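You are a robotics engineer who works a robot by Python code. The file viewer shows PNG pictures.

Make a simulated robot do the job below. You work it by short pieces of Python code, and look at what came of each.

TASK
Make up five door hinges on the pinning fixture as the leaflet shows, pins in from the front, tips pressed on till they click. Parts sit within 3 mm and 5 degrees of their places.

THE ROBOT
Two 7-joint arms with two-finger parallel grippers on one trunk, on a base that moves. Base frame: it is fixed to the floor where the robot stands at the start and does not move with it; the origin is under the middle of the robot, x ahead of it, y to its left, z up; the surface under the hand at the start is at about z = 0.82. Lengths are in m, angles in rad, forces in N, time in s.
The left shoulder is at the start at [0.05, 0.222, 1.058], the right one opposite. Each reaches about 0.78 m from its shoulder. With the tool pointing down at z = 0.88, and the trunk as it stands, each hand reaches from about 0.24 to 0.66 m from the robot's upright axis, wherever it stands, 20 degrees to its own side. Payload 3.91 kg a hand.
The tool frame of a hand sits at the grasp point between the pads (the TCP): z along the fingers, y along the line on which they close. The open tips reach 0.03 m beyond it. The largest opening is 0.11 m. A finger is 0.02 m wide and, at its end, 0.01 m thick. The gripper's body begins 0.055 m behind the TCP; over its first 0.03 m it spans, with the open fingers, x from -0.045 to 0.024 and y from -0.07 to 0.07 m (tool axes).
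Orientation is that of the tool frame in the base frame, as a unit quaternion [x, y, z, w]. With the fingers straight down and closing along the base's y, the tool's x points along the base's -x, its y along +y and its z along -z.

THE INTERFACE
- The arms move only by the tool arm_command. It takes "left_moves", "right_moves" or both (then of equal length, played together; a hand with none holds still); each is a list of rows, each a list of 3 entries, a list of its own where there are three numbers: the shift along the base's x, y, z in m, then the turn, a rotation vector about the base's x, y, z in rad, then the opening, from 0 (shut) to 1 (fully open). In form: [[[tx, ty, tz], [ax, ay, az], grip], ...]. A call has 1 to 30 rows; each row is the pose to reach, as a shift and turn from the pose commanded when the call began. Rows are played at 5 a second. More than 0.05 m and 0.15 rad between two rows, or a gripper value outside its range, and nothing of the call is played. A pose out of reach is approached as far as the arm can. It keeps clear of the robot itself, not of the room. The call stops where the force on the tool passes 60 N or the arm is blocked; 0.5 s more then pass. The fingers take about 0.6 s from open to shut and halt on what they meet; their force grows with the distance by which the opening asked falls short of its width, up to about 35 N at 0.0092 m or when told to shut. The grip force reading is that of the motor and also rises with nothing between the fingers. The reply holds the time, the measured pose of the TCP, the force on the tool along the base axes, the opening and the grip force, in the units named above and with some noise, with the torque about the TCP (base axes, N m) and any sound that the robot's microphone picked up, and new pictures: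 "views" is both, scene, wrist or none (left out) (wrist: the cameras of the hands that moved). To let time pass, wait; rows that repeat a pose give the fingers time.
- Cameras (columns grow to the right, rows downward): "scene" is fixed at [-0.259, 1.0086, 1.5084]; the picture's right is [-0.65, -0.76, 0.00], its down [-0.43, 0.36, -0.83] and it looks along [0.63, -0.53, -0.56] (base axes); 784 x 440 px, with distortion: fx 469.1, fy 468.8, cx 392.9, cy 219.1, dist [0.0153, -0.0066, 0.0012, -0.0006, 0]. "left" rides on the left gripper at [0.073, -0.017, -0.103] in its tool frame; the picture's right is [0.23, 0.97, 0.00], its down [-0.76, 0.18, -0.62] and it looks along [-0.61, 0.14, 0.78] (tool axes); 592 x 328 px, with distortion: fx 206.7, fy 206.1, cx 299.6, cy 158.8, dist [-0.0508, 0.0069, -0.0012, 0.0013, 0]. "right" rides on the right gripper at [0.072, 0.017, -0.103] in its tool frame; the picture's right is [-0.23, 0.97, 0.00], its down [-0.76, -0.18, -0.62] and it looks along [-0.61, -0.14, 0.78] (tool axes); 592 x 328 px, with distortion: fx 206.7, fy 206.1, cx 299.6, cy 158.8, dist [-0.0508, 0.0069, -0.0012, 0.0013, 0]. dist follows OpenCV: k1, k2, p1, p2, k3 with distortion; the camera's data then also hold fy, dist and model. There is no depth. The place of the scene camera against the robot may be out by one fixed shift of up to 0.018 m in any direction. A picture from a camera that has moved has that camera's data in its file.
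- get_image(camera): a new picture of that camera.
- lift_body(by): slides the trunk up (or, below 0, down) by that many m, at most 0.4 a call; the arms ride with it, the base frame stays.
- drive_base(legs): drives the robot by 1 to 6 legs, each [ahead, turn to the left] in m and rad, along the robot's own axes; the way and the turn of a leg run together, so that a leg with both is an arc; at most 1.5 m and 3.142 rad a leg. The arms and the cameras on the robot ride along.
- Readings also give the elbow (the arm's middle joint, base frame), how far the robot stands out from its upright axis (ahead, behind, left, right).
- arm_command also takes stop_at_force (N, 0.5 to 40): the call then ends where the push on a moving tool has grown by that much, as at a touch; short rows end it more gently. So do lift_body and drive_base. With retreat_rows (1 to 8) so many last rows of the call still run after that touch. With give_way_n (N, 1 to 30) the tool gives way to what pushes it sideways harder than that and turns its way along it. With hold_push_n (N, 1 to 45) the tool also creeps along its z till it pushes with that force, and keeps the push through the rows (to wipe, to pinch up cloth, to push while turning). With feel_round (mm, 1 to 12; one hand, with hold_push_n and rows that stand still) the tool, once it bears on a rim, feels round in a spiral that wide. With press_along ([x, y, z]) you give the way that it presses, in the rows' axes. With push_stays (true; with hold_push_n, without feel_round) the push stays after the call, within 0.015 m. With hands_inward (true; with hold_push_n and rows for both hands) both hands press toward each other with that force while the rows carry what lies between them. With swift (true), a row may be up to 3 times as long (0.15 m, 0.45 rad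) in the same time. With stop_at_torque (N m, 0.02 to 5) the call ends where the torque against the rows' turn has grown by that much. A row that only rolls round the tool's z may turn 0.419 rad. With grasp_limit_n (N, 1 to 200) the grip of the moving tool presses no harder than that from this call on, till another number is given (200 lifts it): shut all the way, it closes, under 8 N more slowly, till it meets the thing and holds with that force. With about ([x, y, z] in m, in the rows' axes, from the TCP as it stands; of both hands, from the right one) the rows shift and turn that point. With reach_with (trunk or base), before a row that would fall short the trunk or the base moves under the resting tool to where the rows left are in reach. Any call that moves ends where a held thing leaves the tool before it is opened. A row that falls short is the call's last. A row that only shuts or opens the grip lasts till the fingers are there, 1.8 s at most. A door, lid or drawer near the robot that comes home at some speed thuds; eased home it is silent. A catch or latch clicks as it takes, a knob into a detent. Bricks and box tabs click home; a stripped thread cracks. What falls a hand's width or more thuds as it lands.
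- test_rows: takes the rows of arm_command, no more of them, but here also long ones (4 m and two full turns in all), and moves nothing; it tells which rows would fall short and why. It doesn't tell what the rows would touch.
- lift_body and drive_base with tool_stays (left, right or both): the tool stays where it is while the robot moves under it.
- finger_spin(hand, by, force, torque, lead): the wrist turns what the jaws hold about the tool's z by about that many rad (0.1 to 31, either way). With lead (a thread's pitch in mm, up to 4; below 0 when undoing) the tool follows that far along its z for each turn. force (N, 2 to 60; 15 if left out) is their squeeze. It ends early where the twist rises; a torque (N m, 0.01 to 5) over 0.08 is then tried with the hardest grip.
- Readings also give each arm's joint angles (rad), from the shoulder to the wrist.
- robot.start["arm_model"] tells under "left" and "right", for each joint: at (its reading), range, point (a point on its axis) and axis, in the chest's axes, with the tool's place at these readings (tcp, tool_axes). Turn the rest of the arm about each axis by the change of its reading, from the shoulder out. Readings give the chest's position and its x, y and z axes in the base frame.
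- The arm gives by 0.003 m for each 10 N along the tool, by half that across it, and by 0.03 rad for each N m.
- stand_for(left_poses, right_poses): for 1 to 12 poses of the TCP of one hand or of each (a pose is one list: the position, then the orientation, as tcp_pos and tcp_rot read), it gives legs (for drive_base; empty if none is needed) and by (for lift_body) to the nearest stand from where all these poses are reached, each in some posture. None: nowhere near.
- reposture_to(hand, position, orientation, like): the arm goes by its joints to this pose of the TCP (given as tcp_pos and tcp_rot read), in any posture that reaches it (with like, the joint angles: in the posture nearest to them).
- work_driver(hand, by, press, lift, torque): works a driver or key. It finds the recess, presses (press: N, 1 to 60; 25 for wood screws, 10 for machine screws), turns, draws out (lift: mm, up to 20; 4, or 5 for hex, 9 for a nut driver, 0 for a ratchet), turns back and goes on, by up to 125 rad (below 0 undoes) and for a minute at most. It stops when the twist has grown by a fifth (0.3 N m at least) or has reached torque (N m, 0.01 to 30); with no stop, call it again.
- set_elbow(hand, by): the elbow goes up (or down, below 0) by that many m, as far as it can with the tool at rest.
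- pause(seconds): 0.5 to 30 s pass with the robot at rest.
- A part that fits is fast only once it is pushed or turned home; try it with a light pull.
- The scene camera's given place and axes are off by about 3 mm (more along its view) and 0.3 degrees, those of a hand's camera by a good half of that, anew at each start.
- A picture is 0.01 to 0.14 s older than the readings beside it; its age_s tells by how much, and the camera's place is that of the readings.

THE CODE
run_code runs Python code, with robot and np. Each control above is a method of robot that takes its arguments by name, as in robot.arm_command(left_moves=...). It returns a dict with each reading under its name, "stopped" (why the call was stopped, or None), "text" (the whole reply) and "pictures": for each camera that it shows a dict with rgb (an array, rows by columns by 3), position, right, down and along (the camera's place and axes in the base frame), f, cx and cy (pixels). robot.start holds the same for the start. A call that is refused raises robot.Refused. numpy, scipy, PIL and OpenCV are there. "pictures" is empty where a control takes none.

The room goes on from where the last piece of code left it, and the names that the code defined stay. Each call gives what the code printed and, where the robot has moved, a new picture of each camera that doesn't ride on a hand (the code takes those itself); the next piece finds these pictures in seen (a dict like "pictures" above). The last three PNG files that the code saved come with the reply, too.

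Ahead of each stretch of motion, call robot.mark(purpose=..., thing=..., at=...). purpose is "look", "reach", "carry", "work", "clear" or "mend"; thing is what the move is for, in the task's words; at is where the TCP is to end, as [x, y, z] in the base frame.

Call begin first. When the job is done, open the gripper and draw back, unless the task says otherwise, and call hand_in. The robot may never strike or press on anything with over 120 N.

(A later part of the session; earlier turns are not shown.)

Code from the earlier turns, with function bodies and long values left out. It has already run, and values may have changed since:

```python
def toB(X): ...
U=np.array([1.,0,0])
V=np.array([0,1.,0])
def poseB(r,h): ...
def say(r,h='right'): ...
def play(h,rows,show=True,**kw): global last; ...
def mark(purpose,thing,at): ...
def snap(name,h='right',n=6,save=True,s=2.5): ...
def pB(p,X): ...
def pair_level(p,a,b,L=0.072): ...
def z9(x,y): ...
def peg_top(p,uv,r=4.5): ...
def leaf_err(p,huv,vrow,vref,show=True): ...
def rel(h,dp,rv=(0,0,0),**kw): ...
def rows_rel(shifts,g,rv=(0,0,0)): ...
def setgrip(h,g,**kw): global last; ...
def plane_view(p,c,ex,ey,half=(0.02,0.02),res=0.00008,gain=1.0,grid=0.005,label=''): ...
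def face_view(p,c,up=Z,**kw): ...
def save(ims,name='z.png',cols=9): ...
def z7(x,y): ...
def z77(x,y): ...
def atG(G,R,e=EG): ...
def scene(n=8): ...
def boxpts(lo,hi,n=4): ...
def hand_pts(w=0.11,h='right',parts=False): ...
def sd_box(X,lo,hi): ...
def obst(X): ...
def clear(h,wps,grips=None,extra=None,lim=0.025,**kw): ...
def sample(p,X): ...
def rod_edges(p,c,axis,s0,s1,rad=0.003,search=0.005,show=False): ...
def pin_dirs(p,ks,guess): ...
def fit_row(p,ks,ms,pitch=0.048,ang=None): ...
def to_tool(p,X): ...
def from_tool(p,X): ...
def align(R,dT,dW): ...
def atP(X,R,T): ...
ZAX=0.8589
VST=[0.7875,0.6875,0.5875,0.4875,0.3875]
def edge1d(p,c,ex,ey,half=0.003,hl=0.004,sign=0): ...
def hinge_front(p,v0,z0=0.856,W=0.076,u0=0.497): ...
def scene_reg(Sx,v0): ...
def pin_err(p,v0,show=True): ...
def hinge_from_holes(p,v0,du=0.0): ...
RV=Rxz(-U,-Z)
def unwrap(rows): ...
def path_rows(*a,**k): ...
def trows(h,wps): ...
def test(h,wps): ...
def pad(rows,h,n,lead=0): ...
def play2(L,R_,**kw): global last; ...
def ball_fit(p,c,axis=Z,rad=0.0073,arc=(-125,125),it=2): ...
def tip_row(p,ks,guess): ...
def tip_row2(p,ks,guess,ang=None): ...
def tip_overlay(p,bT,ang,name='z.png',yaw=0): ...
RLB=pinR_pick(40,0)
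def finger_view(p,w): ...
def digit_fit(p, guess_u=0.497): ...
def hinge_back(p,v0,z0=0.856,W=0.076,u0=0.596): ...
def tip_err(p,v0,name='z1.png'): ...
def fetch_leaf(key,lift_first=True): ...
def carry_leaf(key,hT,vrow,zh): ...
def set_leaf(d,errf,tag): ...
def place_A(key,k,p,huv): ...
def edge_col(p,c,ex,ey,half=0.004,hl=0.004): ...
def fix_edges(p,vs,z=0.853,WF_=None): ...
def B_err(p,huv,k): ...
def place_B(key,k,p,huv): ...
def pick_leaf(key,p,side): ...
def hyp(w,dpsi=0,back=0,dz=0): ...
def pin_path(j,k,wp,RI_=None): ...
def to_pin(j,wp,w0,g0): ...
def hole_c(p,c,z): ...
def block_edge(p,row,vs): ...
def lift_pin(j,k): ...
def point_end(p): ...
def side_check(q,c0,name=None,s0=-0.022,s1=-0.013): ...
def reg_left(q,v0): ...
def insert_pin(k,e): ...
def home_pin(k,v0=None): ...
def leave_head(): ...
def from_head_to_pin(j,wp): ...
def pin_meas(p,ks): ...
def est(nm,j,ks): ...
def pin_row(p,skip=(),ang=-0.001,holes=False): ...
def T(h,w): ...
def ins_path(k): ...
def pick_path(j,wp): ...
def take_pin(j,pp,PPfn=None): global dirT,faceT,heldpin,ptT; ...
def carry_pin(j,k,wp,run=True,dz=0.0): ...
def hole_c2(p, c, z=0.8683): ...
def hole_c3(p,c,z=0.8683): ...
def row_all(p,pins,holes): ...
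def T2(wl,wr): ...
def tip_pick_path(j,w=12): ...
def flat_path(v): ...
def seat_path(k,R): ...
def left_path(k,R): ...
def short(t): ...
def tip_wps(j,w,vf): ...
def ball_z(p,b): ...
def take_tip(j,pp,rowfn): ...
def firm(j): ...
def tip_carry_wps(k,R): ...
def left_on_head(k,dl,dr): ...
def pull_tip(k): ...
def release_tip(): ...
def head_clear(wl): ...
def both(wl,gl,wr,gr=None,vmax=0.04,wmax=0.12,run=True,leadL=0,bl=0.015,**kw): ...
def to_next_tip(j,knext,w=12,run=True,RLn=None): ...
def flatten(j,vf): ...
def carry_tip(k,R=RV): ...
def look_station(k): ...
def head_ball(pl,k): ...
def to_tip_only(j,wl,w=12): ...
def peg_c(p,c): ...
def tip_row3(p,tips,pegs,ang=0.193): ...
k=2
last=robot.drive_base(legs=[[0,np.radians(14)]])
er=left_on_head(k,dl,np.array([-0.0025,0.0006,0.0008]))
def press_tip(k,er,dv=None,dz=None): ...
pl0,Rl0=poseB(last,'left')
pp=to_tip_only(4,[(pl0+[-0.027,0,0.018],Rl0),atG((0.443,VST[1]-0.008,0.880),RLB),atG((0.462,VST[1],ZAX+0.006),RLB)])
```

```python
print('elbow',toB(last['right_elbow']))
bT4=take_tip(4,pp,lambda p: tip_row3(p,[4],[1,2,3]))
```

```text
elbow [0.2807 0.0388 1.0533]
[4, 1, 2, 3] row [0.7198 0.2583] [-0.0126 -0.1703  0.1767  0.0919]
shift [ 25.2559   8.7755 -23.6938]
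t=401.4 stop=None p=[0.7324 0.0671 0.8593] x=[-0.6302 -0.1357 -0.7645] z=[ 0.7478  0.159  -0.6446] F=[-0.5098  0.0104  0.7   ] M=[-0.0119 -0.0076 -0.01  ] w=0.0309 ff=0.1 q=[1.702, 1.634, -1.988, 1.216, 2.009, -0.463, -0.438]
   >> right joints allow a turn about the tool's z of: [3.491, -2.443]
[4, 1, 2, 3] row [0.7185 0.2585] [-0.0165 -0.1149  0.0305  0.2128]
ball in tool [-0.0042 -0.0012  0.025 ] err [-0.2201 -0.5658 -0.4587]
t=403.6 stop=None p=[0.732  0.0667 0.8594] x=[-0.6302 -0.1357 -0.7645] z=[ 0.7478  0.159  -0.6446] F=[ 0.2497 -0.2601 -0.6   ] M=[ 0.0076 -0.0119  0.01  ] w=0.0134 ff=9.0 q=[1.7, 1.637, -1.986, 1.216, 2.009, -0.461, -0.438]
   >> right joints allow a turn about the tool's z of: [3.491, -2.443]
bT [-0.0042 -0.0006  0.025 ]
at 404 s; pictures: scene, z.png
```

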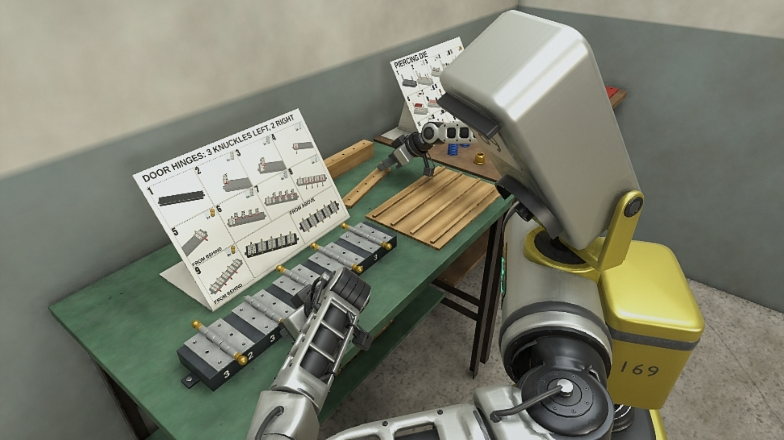

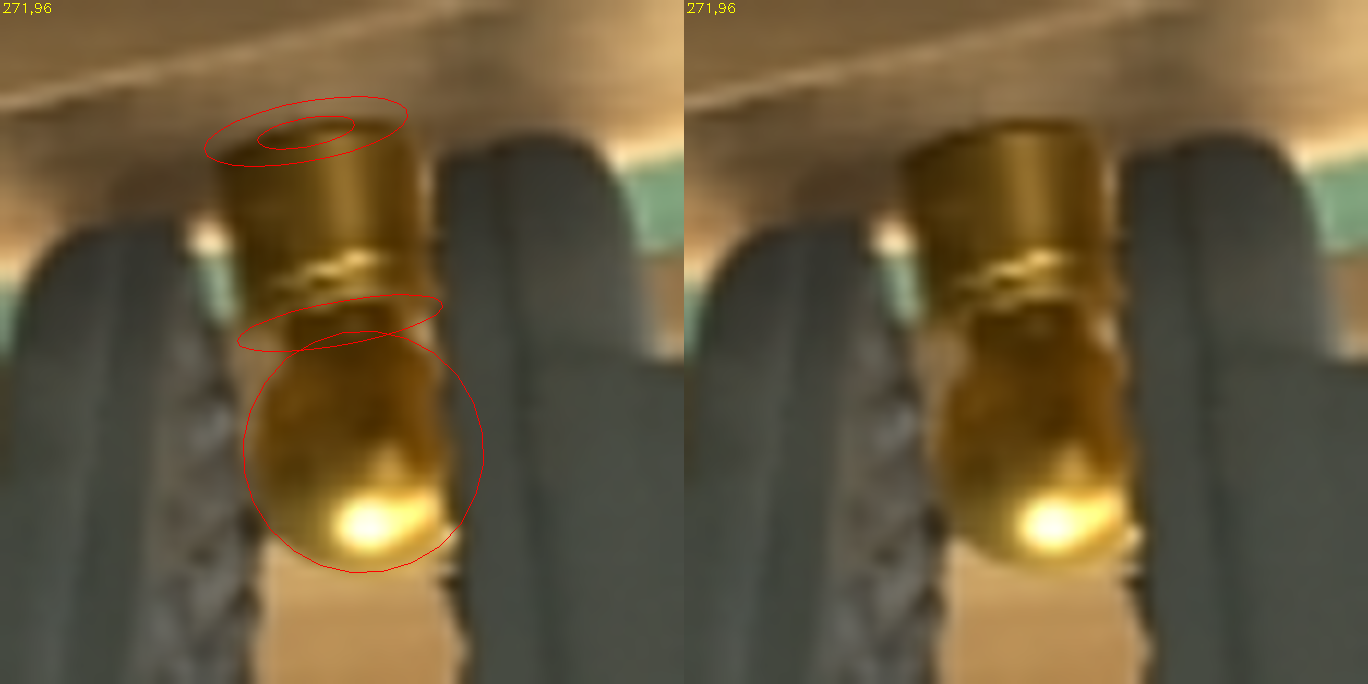

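```python
flatten(4,0.15)
```

```text
10 rows; near: {('cam', 'tray'): (np.float64(0.0113), 0)}
t=406.1 stop=None p=[0.6563 0.1512 0.8682] x=[-1.     -0.0046 -0.004 ] z=[ 0.004  -0.0004 -1.    ] F=[-0.0328  0.3145 -1.1   ] M=[-0.0293  0.0065  0.02  ] w=0.0134 ff=9.1 q=[1.724, 1.391, -1.801, 1.229, 1.623, -1.503, 0.272]
   >> right joints allow a turn about the tool's z of: [2.618, -3.142]
dz -0.020178792410788834
t=408.6 stop=stopped in row 8 (right hand): the force on the tool changed by as much as was asked; the commanded pose now lies on the row's line, as far along as the tool got p=[0.6765 0.1498 0.85  ] x=[-1.     -0.0046 -0.004 ] z=[ 0.004  -0.0004 -1.    ] F=[0.1408 0.1737 0.9   ] M=[-0.0293  0.0065 -0.02  ] w=0.0134 ff=9.2 q=[1.656, 1.306, -1.806, 1.087, 1.662, -1.443, 0.215]
   >> right joints allow a turn about the tool's z of: [2.793, -3.142]
   >> stopped in row 8 (right hand): the force on the tool changed by as much as was asked; the commanded pose now lies on the row's line, as far along as the tool got
at 409 s; pictures: scene, z.png
```

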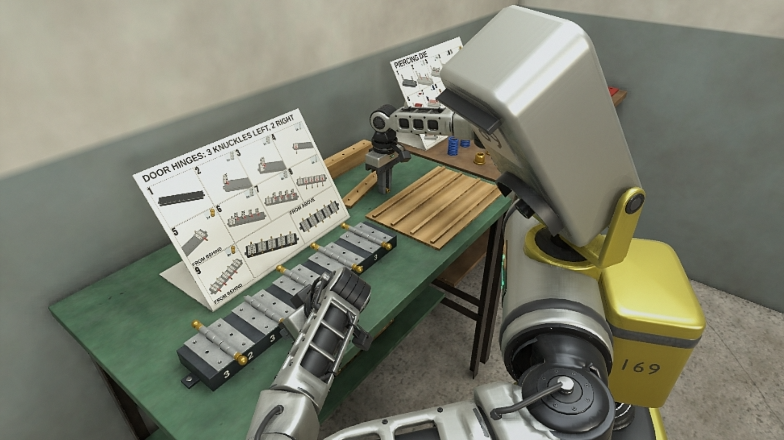

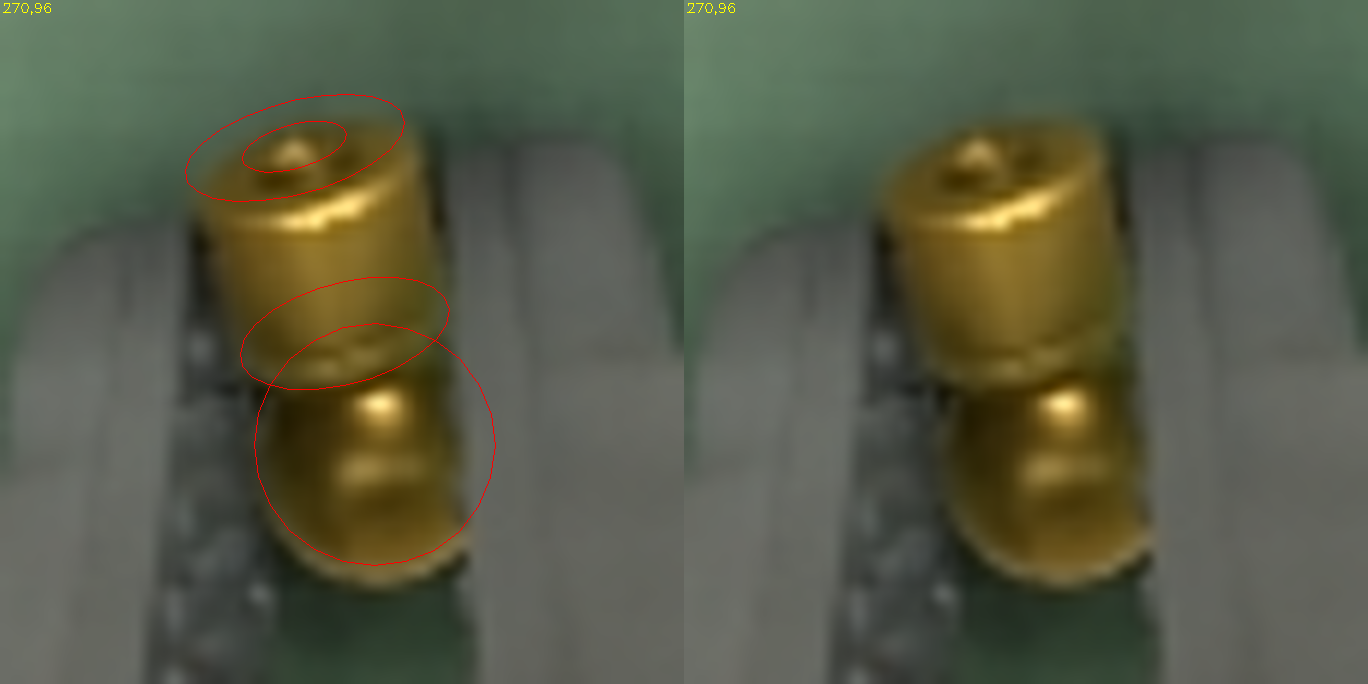

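```python
play('right',rows_rel([(0,0,0)]*2,0.0),grasp_limit_n=200); assert 0.0115<last['right_width']<0.0135
k=1; carry_tip(k); er,dl=look_station(k)
```

```text
t=409.0 stop=None p=[0.6765 0.1498 0.85  ] x=[-1.      0.0033 -0.006 ] z=[ 0.006  -0.0007 -1.    ] F=[ 0.1625  0.2713 -0.4   ] M=[ 0.0098 -0.0022  0.01  ] w=0.013 ff=35.2 q=[1.656, 1.306, -1.805, 1.087, 1.662, -1.443, 0.222]
   >> right joints allow a turn about the tool's z of: [2.793, -3.142]
18 rows; near: {('finger', 'table'): (np.float64(0.015), 0), ('held', 'table'): (np.float64(0.0202), 0), ('held', 'fixture'): (np.float64(0.0165), 17)}
t=413.1 stop=None p=[0.6277 0.6902 0.8857] x=[-1.      0.0033  0.002 ] z=[-0.002   0.0002 -1.    ] F=[-0.4882  0.108  -0.5   ] M=[ 0.0174 -0.0141 -0.02  ] w=0.0129 ff=34.8 q=[1.6, -0.005, -1.667, 0.499, 1.672, -1.555, 0.949]
   >> right joints allow a turn about the tool's z of: [2.094, -3.84]
back [0.5958 0.6877 0.8577] ERR [-16.675   -0.8712  -2.0538]
scales [1.0121 1.0129] face 0.4949 ball [0.4759 0.6887 0.8599] r 7.46 fit 0.64 inTool [-0.0077  0.0028  0.0335]
dl [10.8468  2.7829 -3.2942]
at 413 s; pictures: scene, left_cam.png, z1.png, ball.png
```

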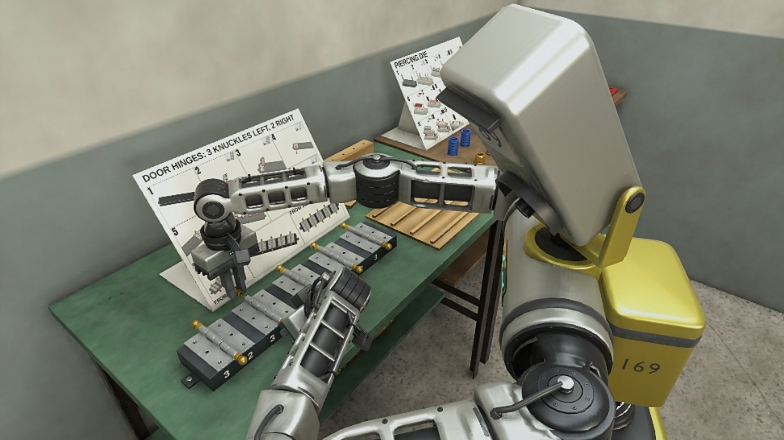

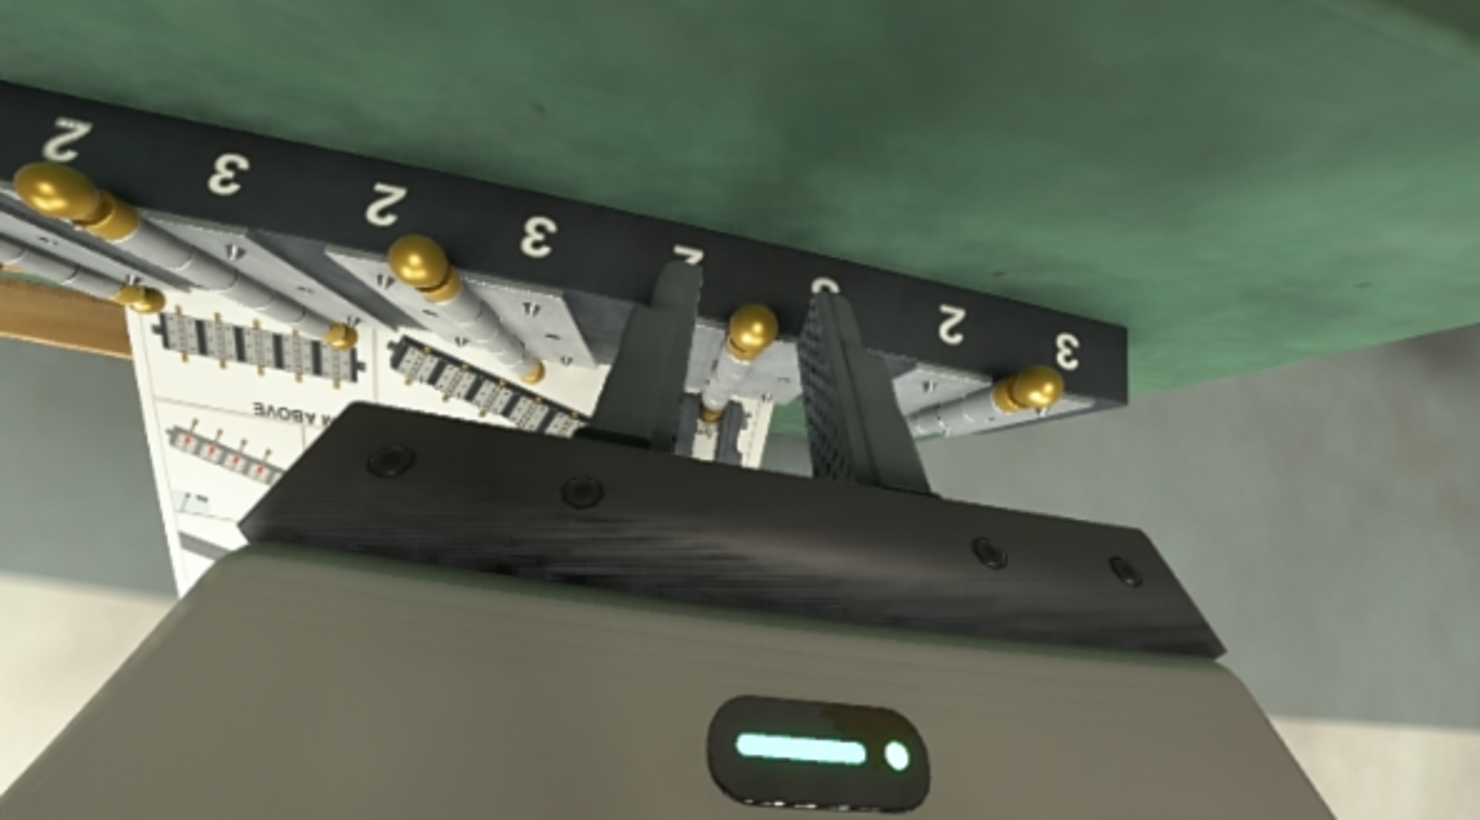

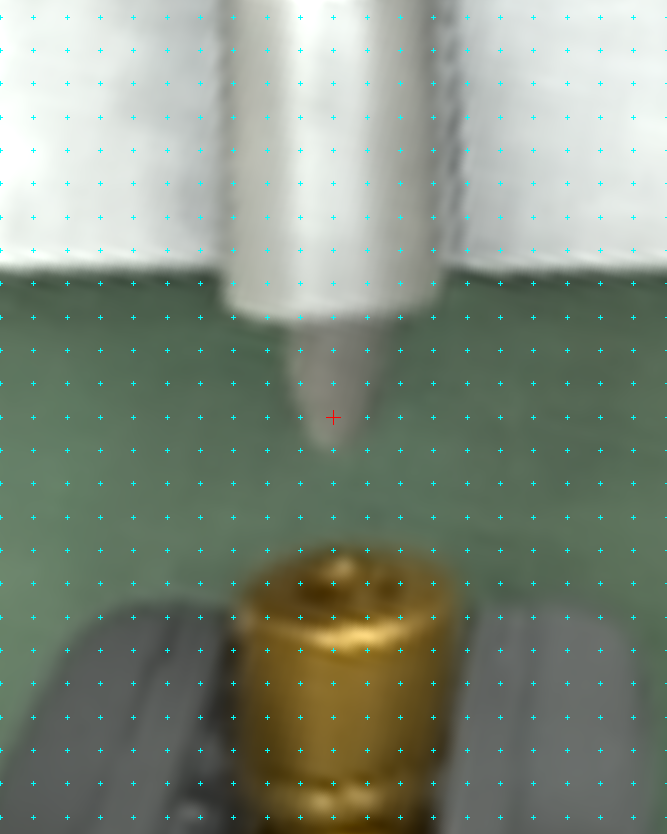

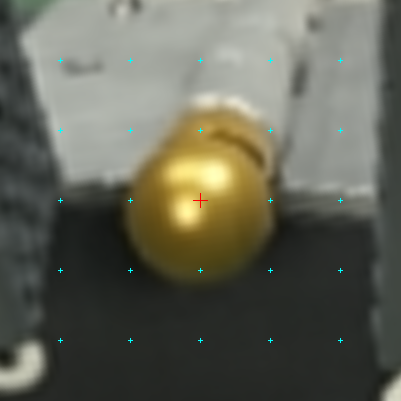

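```python
dl=dl+[0,-0.0004,-0.0008]
er=left_on_head(k,dl,np.array([-0.0025,-0.0004,-0.0018]))
```

```text
t=414.8 stop=None p=[0.4582 0.689  0.877 ] x=[-0.766   0.0001 -0.6428] z=[ 0.6428 -0.0004 -0.766 ] F=[-1.5406  0.4433 -0.2   ] M=[-0.0152  0.0238  0.05  ] w=0.0126 ff=34.8 q=[1.424, 0.44, -1.587, 2.002, 0.77, -1.274, 1.225]
   >> left joints allow a turn about the tool's z of: [5.236, -2.793]
   >> right joints allow a turn about the tool's z of: [1.92, -3.84]
t=414.8 stop=None p=[0.6243 0.6871 0.882 ] x=[-1.      0.0013  0.004 ] z=[-0.004   0.0004 -1.    ] F=[0.0752 0.8027 0.2   ] M=[ 0.026  0.025 -0.04 ] w=0.0129 ff=34.8 q=[1.6, 0.019, -1.665, 0.552, 1.67, -1.55, 0.974]
   >> left joints allow a turn about the tool's z of: [5.236, -2.793]
   >> right joints allow a turn about the tool's z of: [1.92, -3.84]
back [0.5953 0.6882 0.8574] ERR [-14.3545   0.6454  -0.0824]
at 415 s; pictures: scene, z1.png, Lat.png
```

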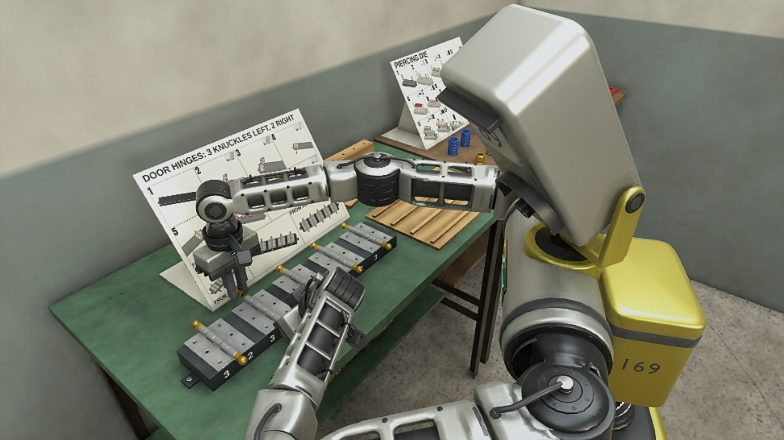

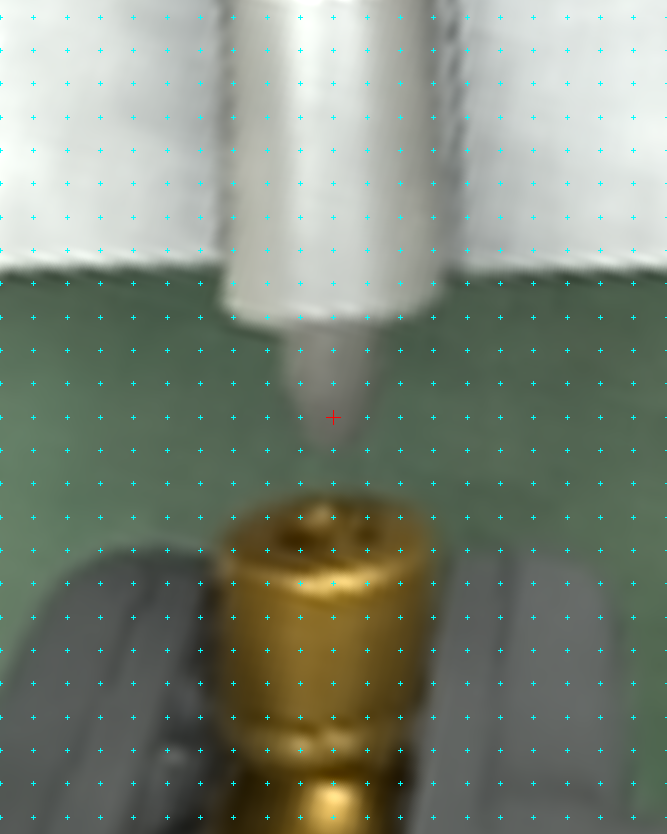

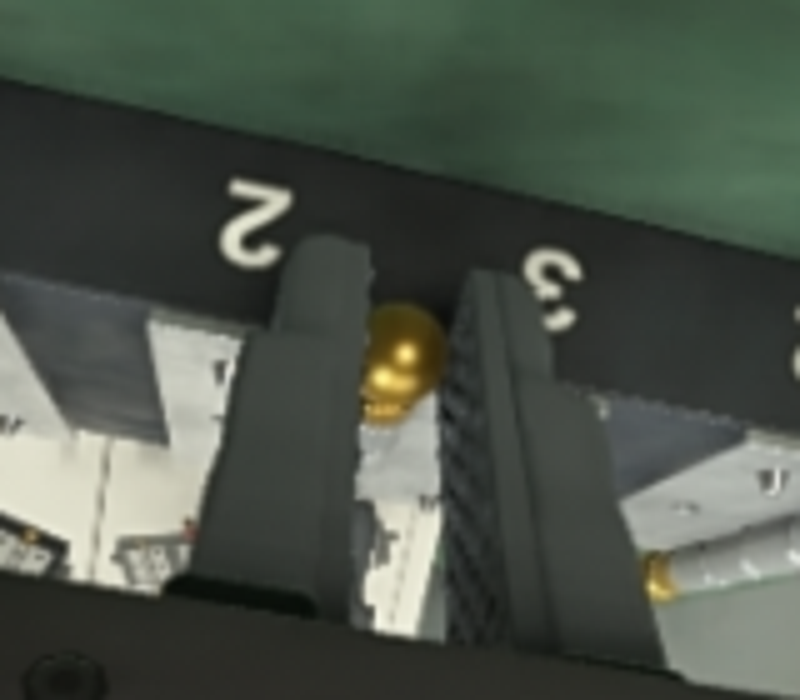

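```python
er[0]-=0.0006
e2=press_tip(k,er,dv=0.0003,dz=0.0)
```

```text
t=415.8 stop=None p=[0.462  0.6881 0.8768] x=[-0.7717  0.002  -0.636 ] z=[ 0.6359 -0.0023 -0.7717] F=[-13.1147   1.3658   0.4   ] M=[-0.0056  0.2061  0.01  ] w=0.0128 ff=34.8 q=[1.426, 0.429, -1.583, 1.979, 0.787, -1.271, 1.208]
   >> left joints allow a turn about the tool's z of: [5.236, -2.793]
t=418.7 stop=stopped in row 12 (right hand): the force on the tool changed by as much as was asked; the commanded pose now lies on the row's line, as far along as the tool got p=[0.6102 0.6888 0.882 ] x=[-1.     -0.0027  0.0018] z=[-0.0018  0.0022 -1.    ] F=[ 0.4545  1.1284 -1.    ] M=[ 0.0054 -0.0217  0.03  ] w=0.0129 ff=35.0 q=[1.62, 0.087, -1.703, 0.723, 1.703, -1.522, 1.073]
   >> right joints allow a turn about the tool's z of: [1.92, -4.014]
   >> heard: snap
   >> stopped in row 12 (right hand): the force on the tool changed by as much as was asked; the commanded pose now lies on the row's line, as far along as the tool got
t=418.7 stop=stopped in row 12 (right hand): the force on the tool changed by as much as was asked; the commanded pose now lies on the row's line, as far along as the tool got p=[0.4639 0.6876 0.8763] x=[-0.774   0.0028 -0.6332] z=[ 0.6332  0.     -0.774 ] F=[-0.8027  0.0752  0.2   ] M=[ 0.0151  0.0683 -0.01  ] w=0.0128 ff=35.4 q=[1.426, 0.431, -1.583, 1.981, 0.785, -1.272, 1.208]
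   >> right joints allow a turn about the tool's z of: [1.92, -4.014]
   >> heard: snap
   >> stopped in row 12 (right hand): the force on the tool changed by as much as was asked; the commanded pose now lies on the row's line, as far along as the tool got
['heard: snap']
back [0.5958 0.6867 0.8585] ERR [-0.1453  0.5488  0.148 ]
at 419 s; pictures: scene, z1.png
```

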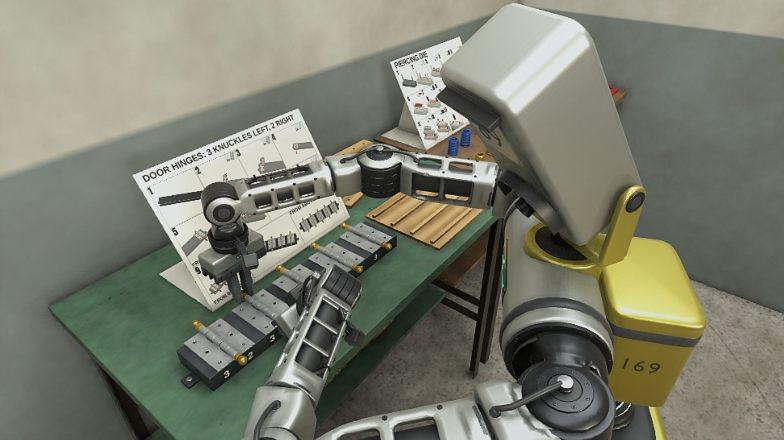

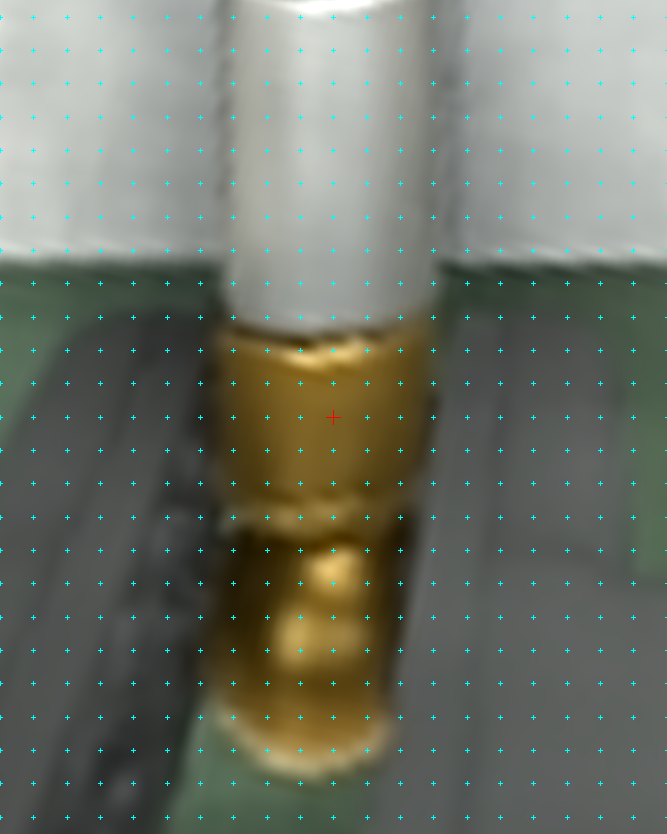

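```python
e3=pull_tip(k)
```

```text
t=420.0 stop=None p=[0.4583 0.6892 0.88  ] x=[-0.7729  0.0021 -0.6345] z=[ 0.6345 -0.0021 -0.7729] F=[0.7371 0.5538 0.    ] M=[0.0119 0.0076 0.01  ] w=0.0305 ff=0.1 q=[1.428, 0.44, -1.58, 1.997, 0.787, -1.279, 1.213]
   >> left joints allow a turn about the tool's z of: [5.236, -2.793]
   >> right joints allow a turn about the tool's z of: [1.92, -4.014]
t=420.0 stop=None p=[0.6116 0.6903 0.8823] x=[-0.9999 -0.0066  0.0117] z=[-0.0117  0.0033 -0.9999] F=[-7.2988 -1.0478  0.5   ] M=[-0.011   0.1356  0.06  ] w=0.0129 ff=34.9 q=[1.616, 0.068, -1.7, 0.682, 1.707, -1.529, 1.045]
   >> left joints allow a turn about the tool's z of: [5.236, -2.793]
   >> right joints allow a turn about the tool's z of: [1.92, -4.014]
back [0.5969 0.6895 0.8588] ERR [-0.584  -0.3525  0.6648]
at 420 s; pictures: scene, z1.png
```

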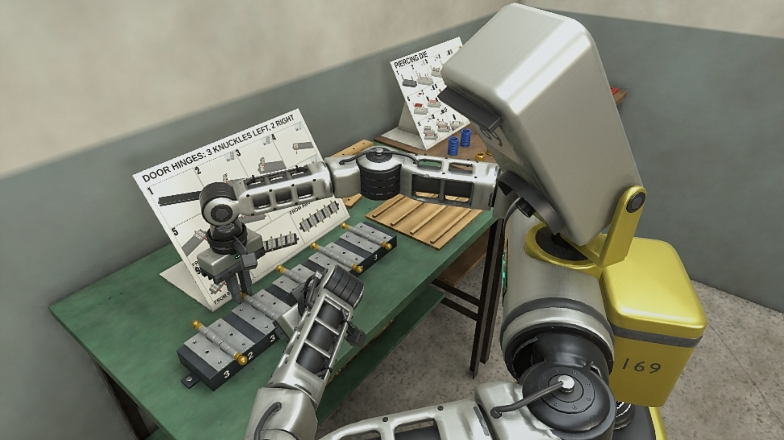

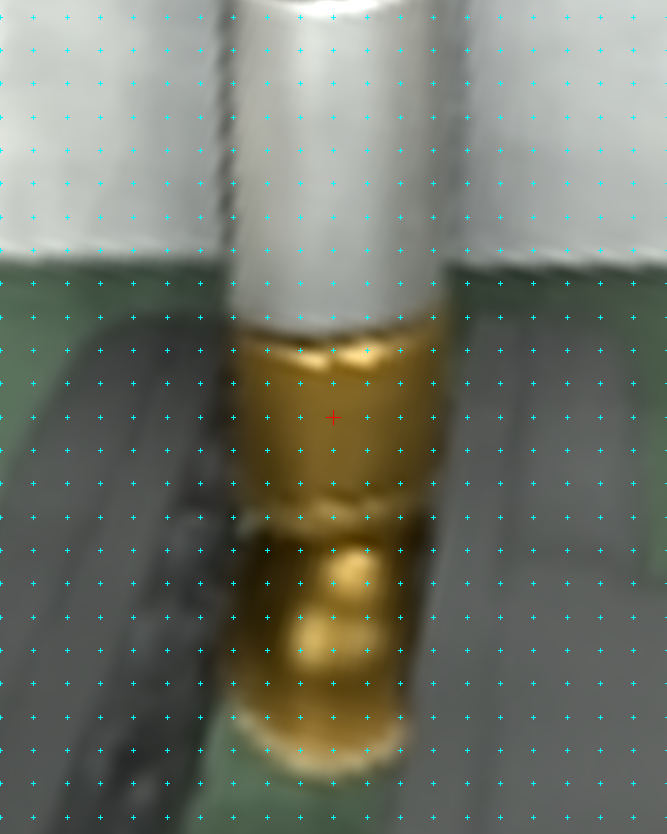

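```python
release_tip()
p0,R0_=poseB(last,'right'); pl0,Rl0=poseB(last,'left')
wr=[(p0+[0,0,0.045],R0_),((0.555,0.575,1.03),RV)]
wl=[(pl0+[-0.03,0,0.03],Rl0),((0.39,0.80,0.98),RLB)]
clear('right',wr,[0.28,1.0],lim=0.03,blend=0.02); clear('left',wl,[0.28,1.0],lim=0.03)
mark('clear','hinges',wr[-1][0])
both(wl,[0.28,1.0],wr,[0.28,1.0])
pf=snap('finalR','right',10); pfl=snap('finalL','left',10)
save([plane_view(pf,np.array([0.546,0.5875,0.858]),-V,U,half=(0.28,0.095),res=0.0004,grid=0)],'top.png')
```

```text
8 rows; near: {('finger', 'fixture'): (np.float64(0.006), 0)}
7 rows; near: {('finger', 'fixture'): (np.float64(0.0193), 0)}
left fingers to heads mm [ 10.  28.  46.  65.  80.  97. 108. 112.]
8 rows; every row is in reach
t=422.8 stop=None p=[0.3898 0.8009 0.9805] x=[-0.7679  0.0021 -0.6405] z=[ 0.6405 -0.0072 -0.7679] F=[-0.6299  0.8563  0.1   ] M=[0.0434 0.0109 0.    ] w=0.1103 ff=0.0 q=[1.581, 0.915, -1.377, 2.238, 1.162, -1.283, 0.923]
   >> left joints allow a turn about the tool's z of: [4.014, -2.618]
   >> right joints allow a turn about the tool's z of: [1.745, -4.363]
t=422.8 stop=None p=[0.5561 0.5766 1.0293] x=[-1.     -0.0007 -0.0002] z=[ 0.0002  0.002  -1.    ] F=[-0.2385 -0.1521 -0.3   ] M=[-0.0054  0.0217  0.02  ] w=0.1095 ff=0.0 q=[1.901, 0.541, -1.593, 1.401, 1.826, -1.758, 1.326]
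   >> left joints allow a turn about the tool's z of: [4.014, -2.618]
   >> right joints allow a turn about the tool's z of: [1.745, -4.363]
at 423 s; pictures: scene, right_cam.png, left_cam.png, top.png
```

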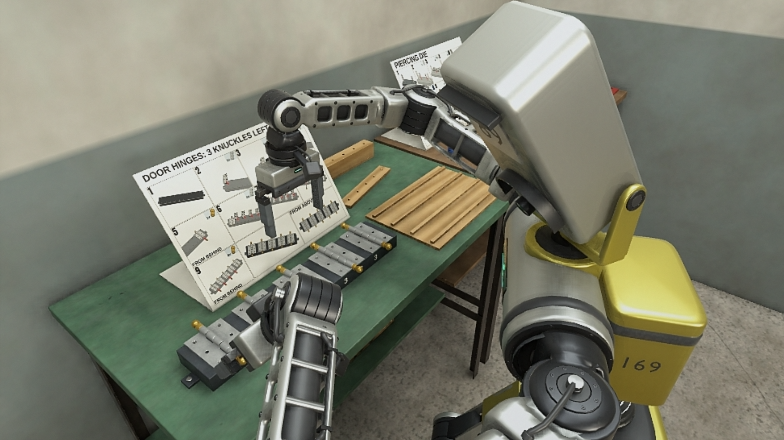

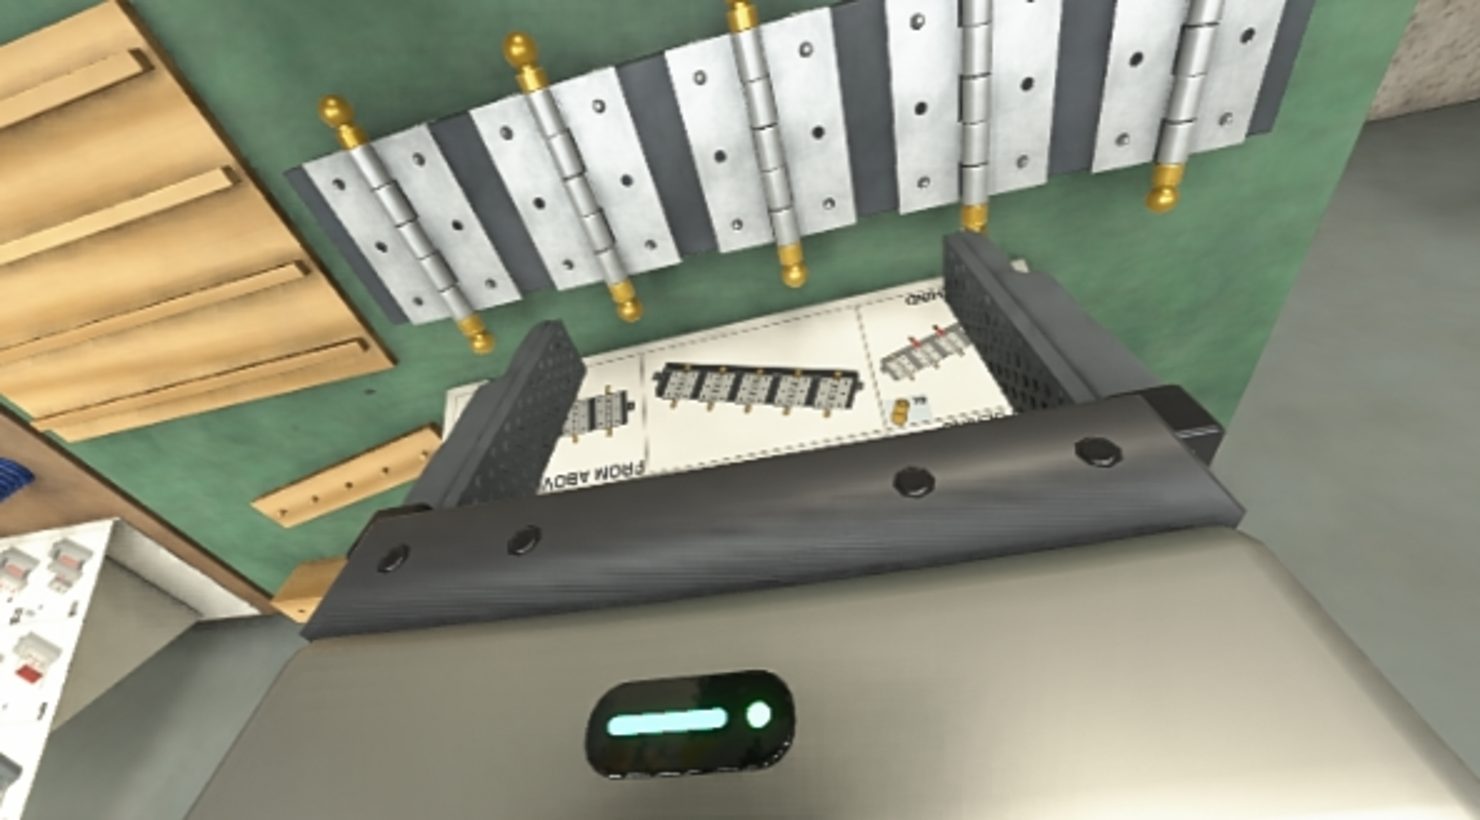

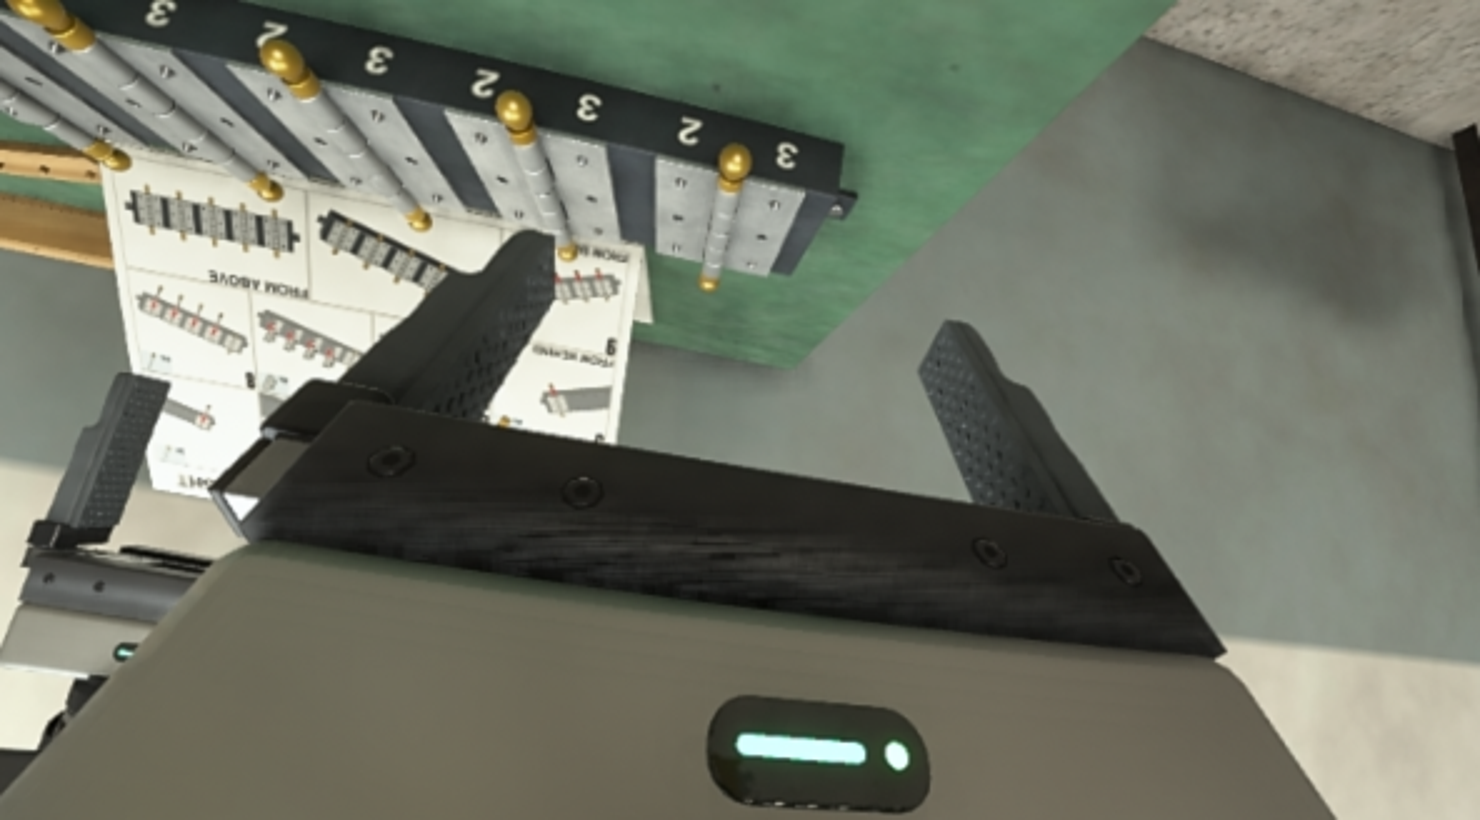

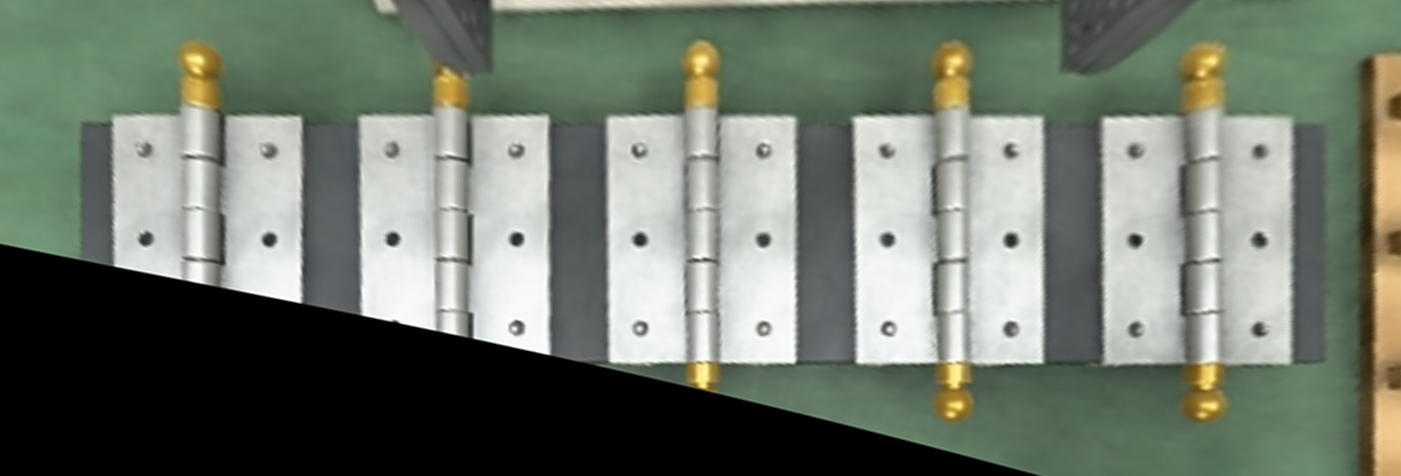

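Request:
hand_in()

```text
Handed in.
```

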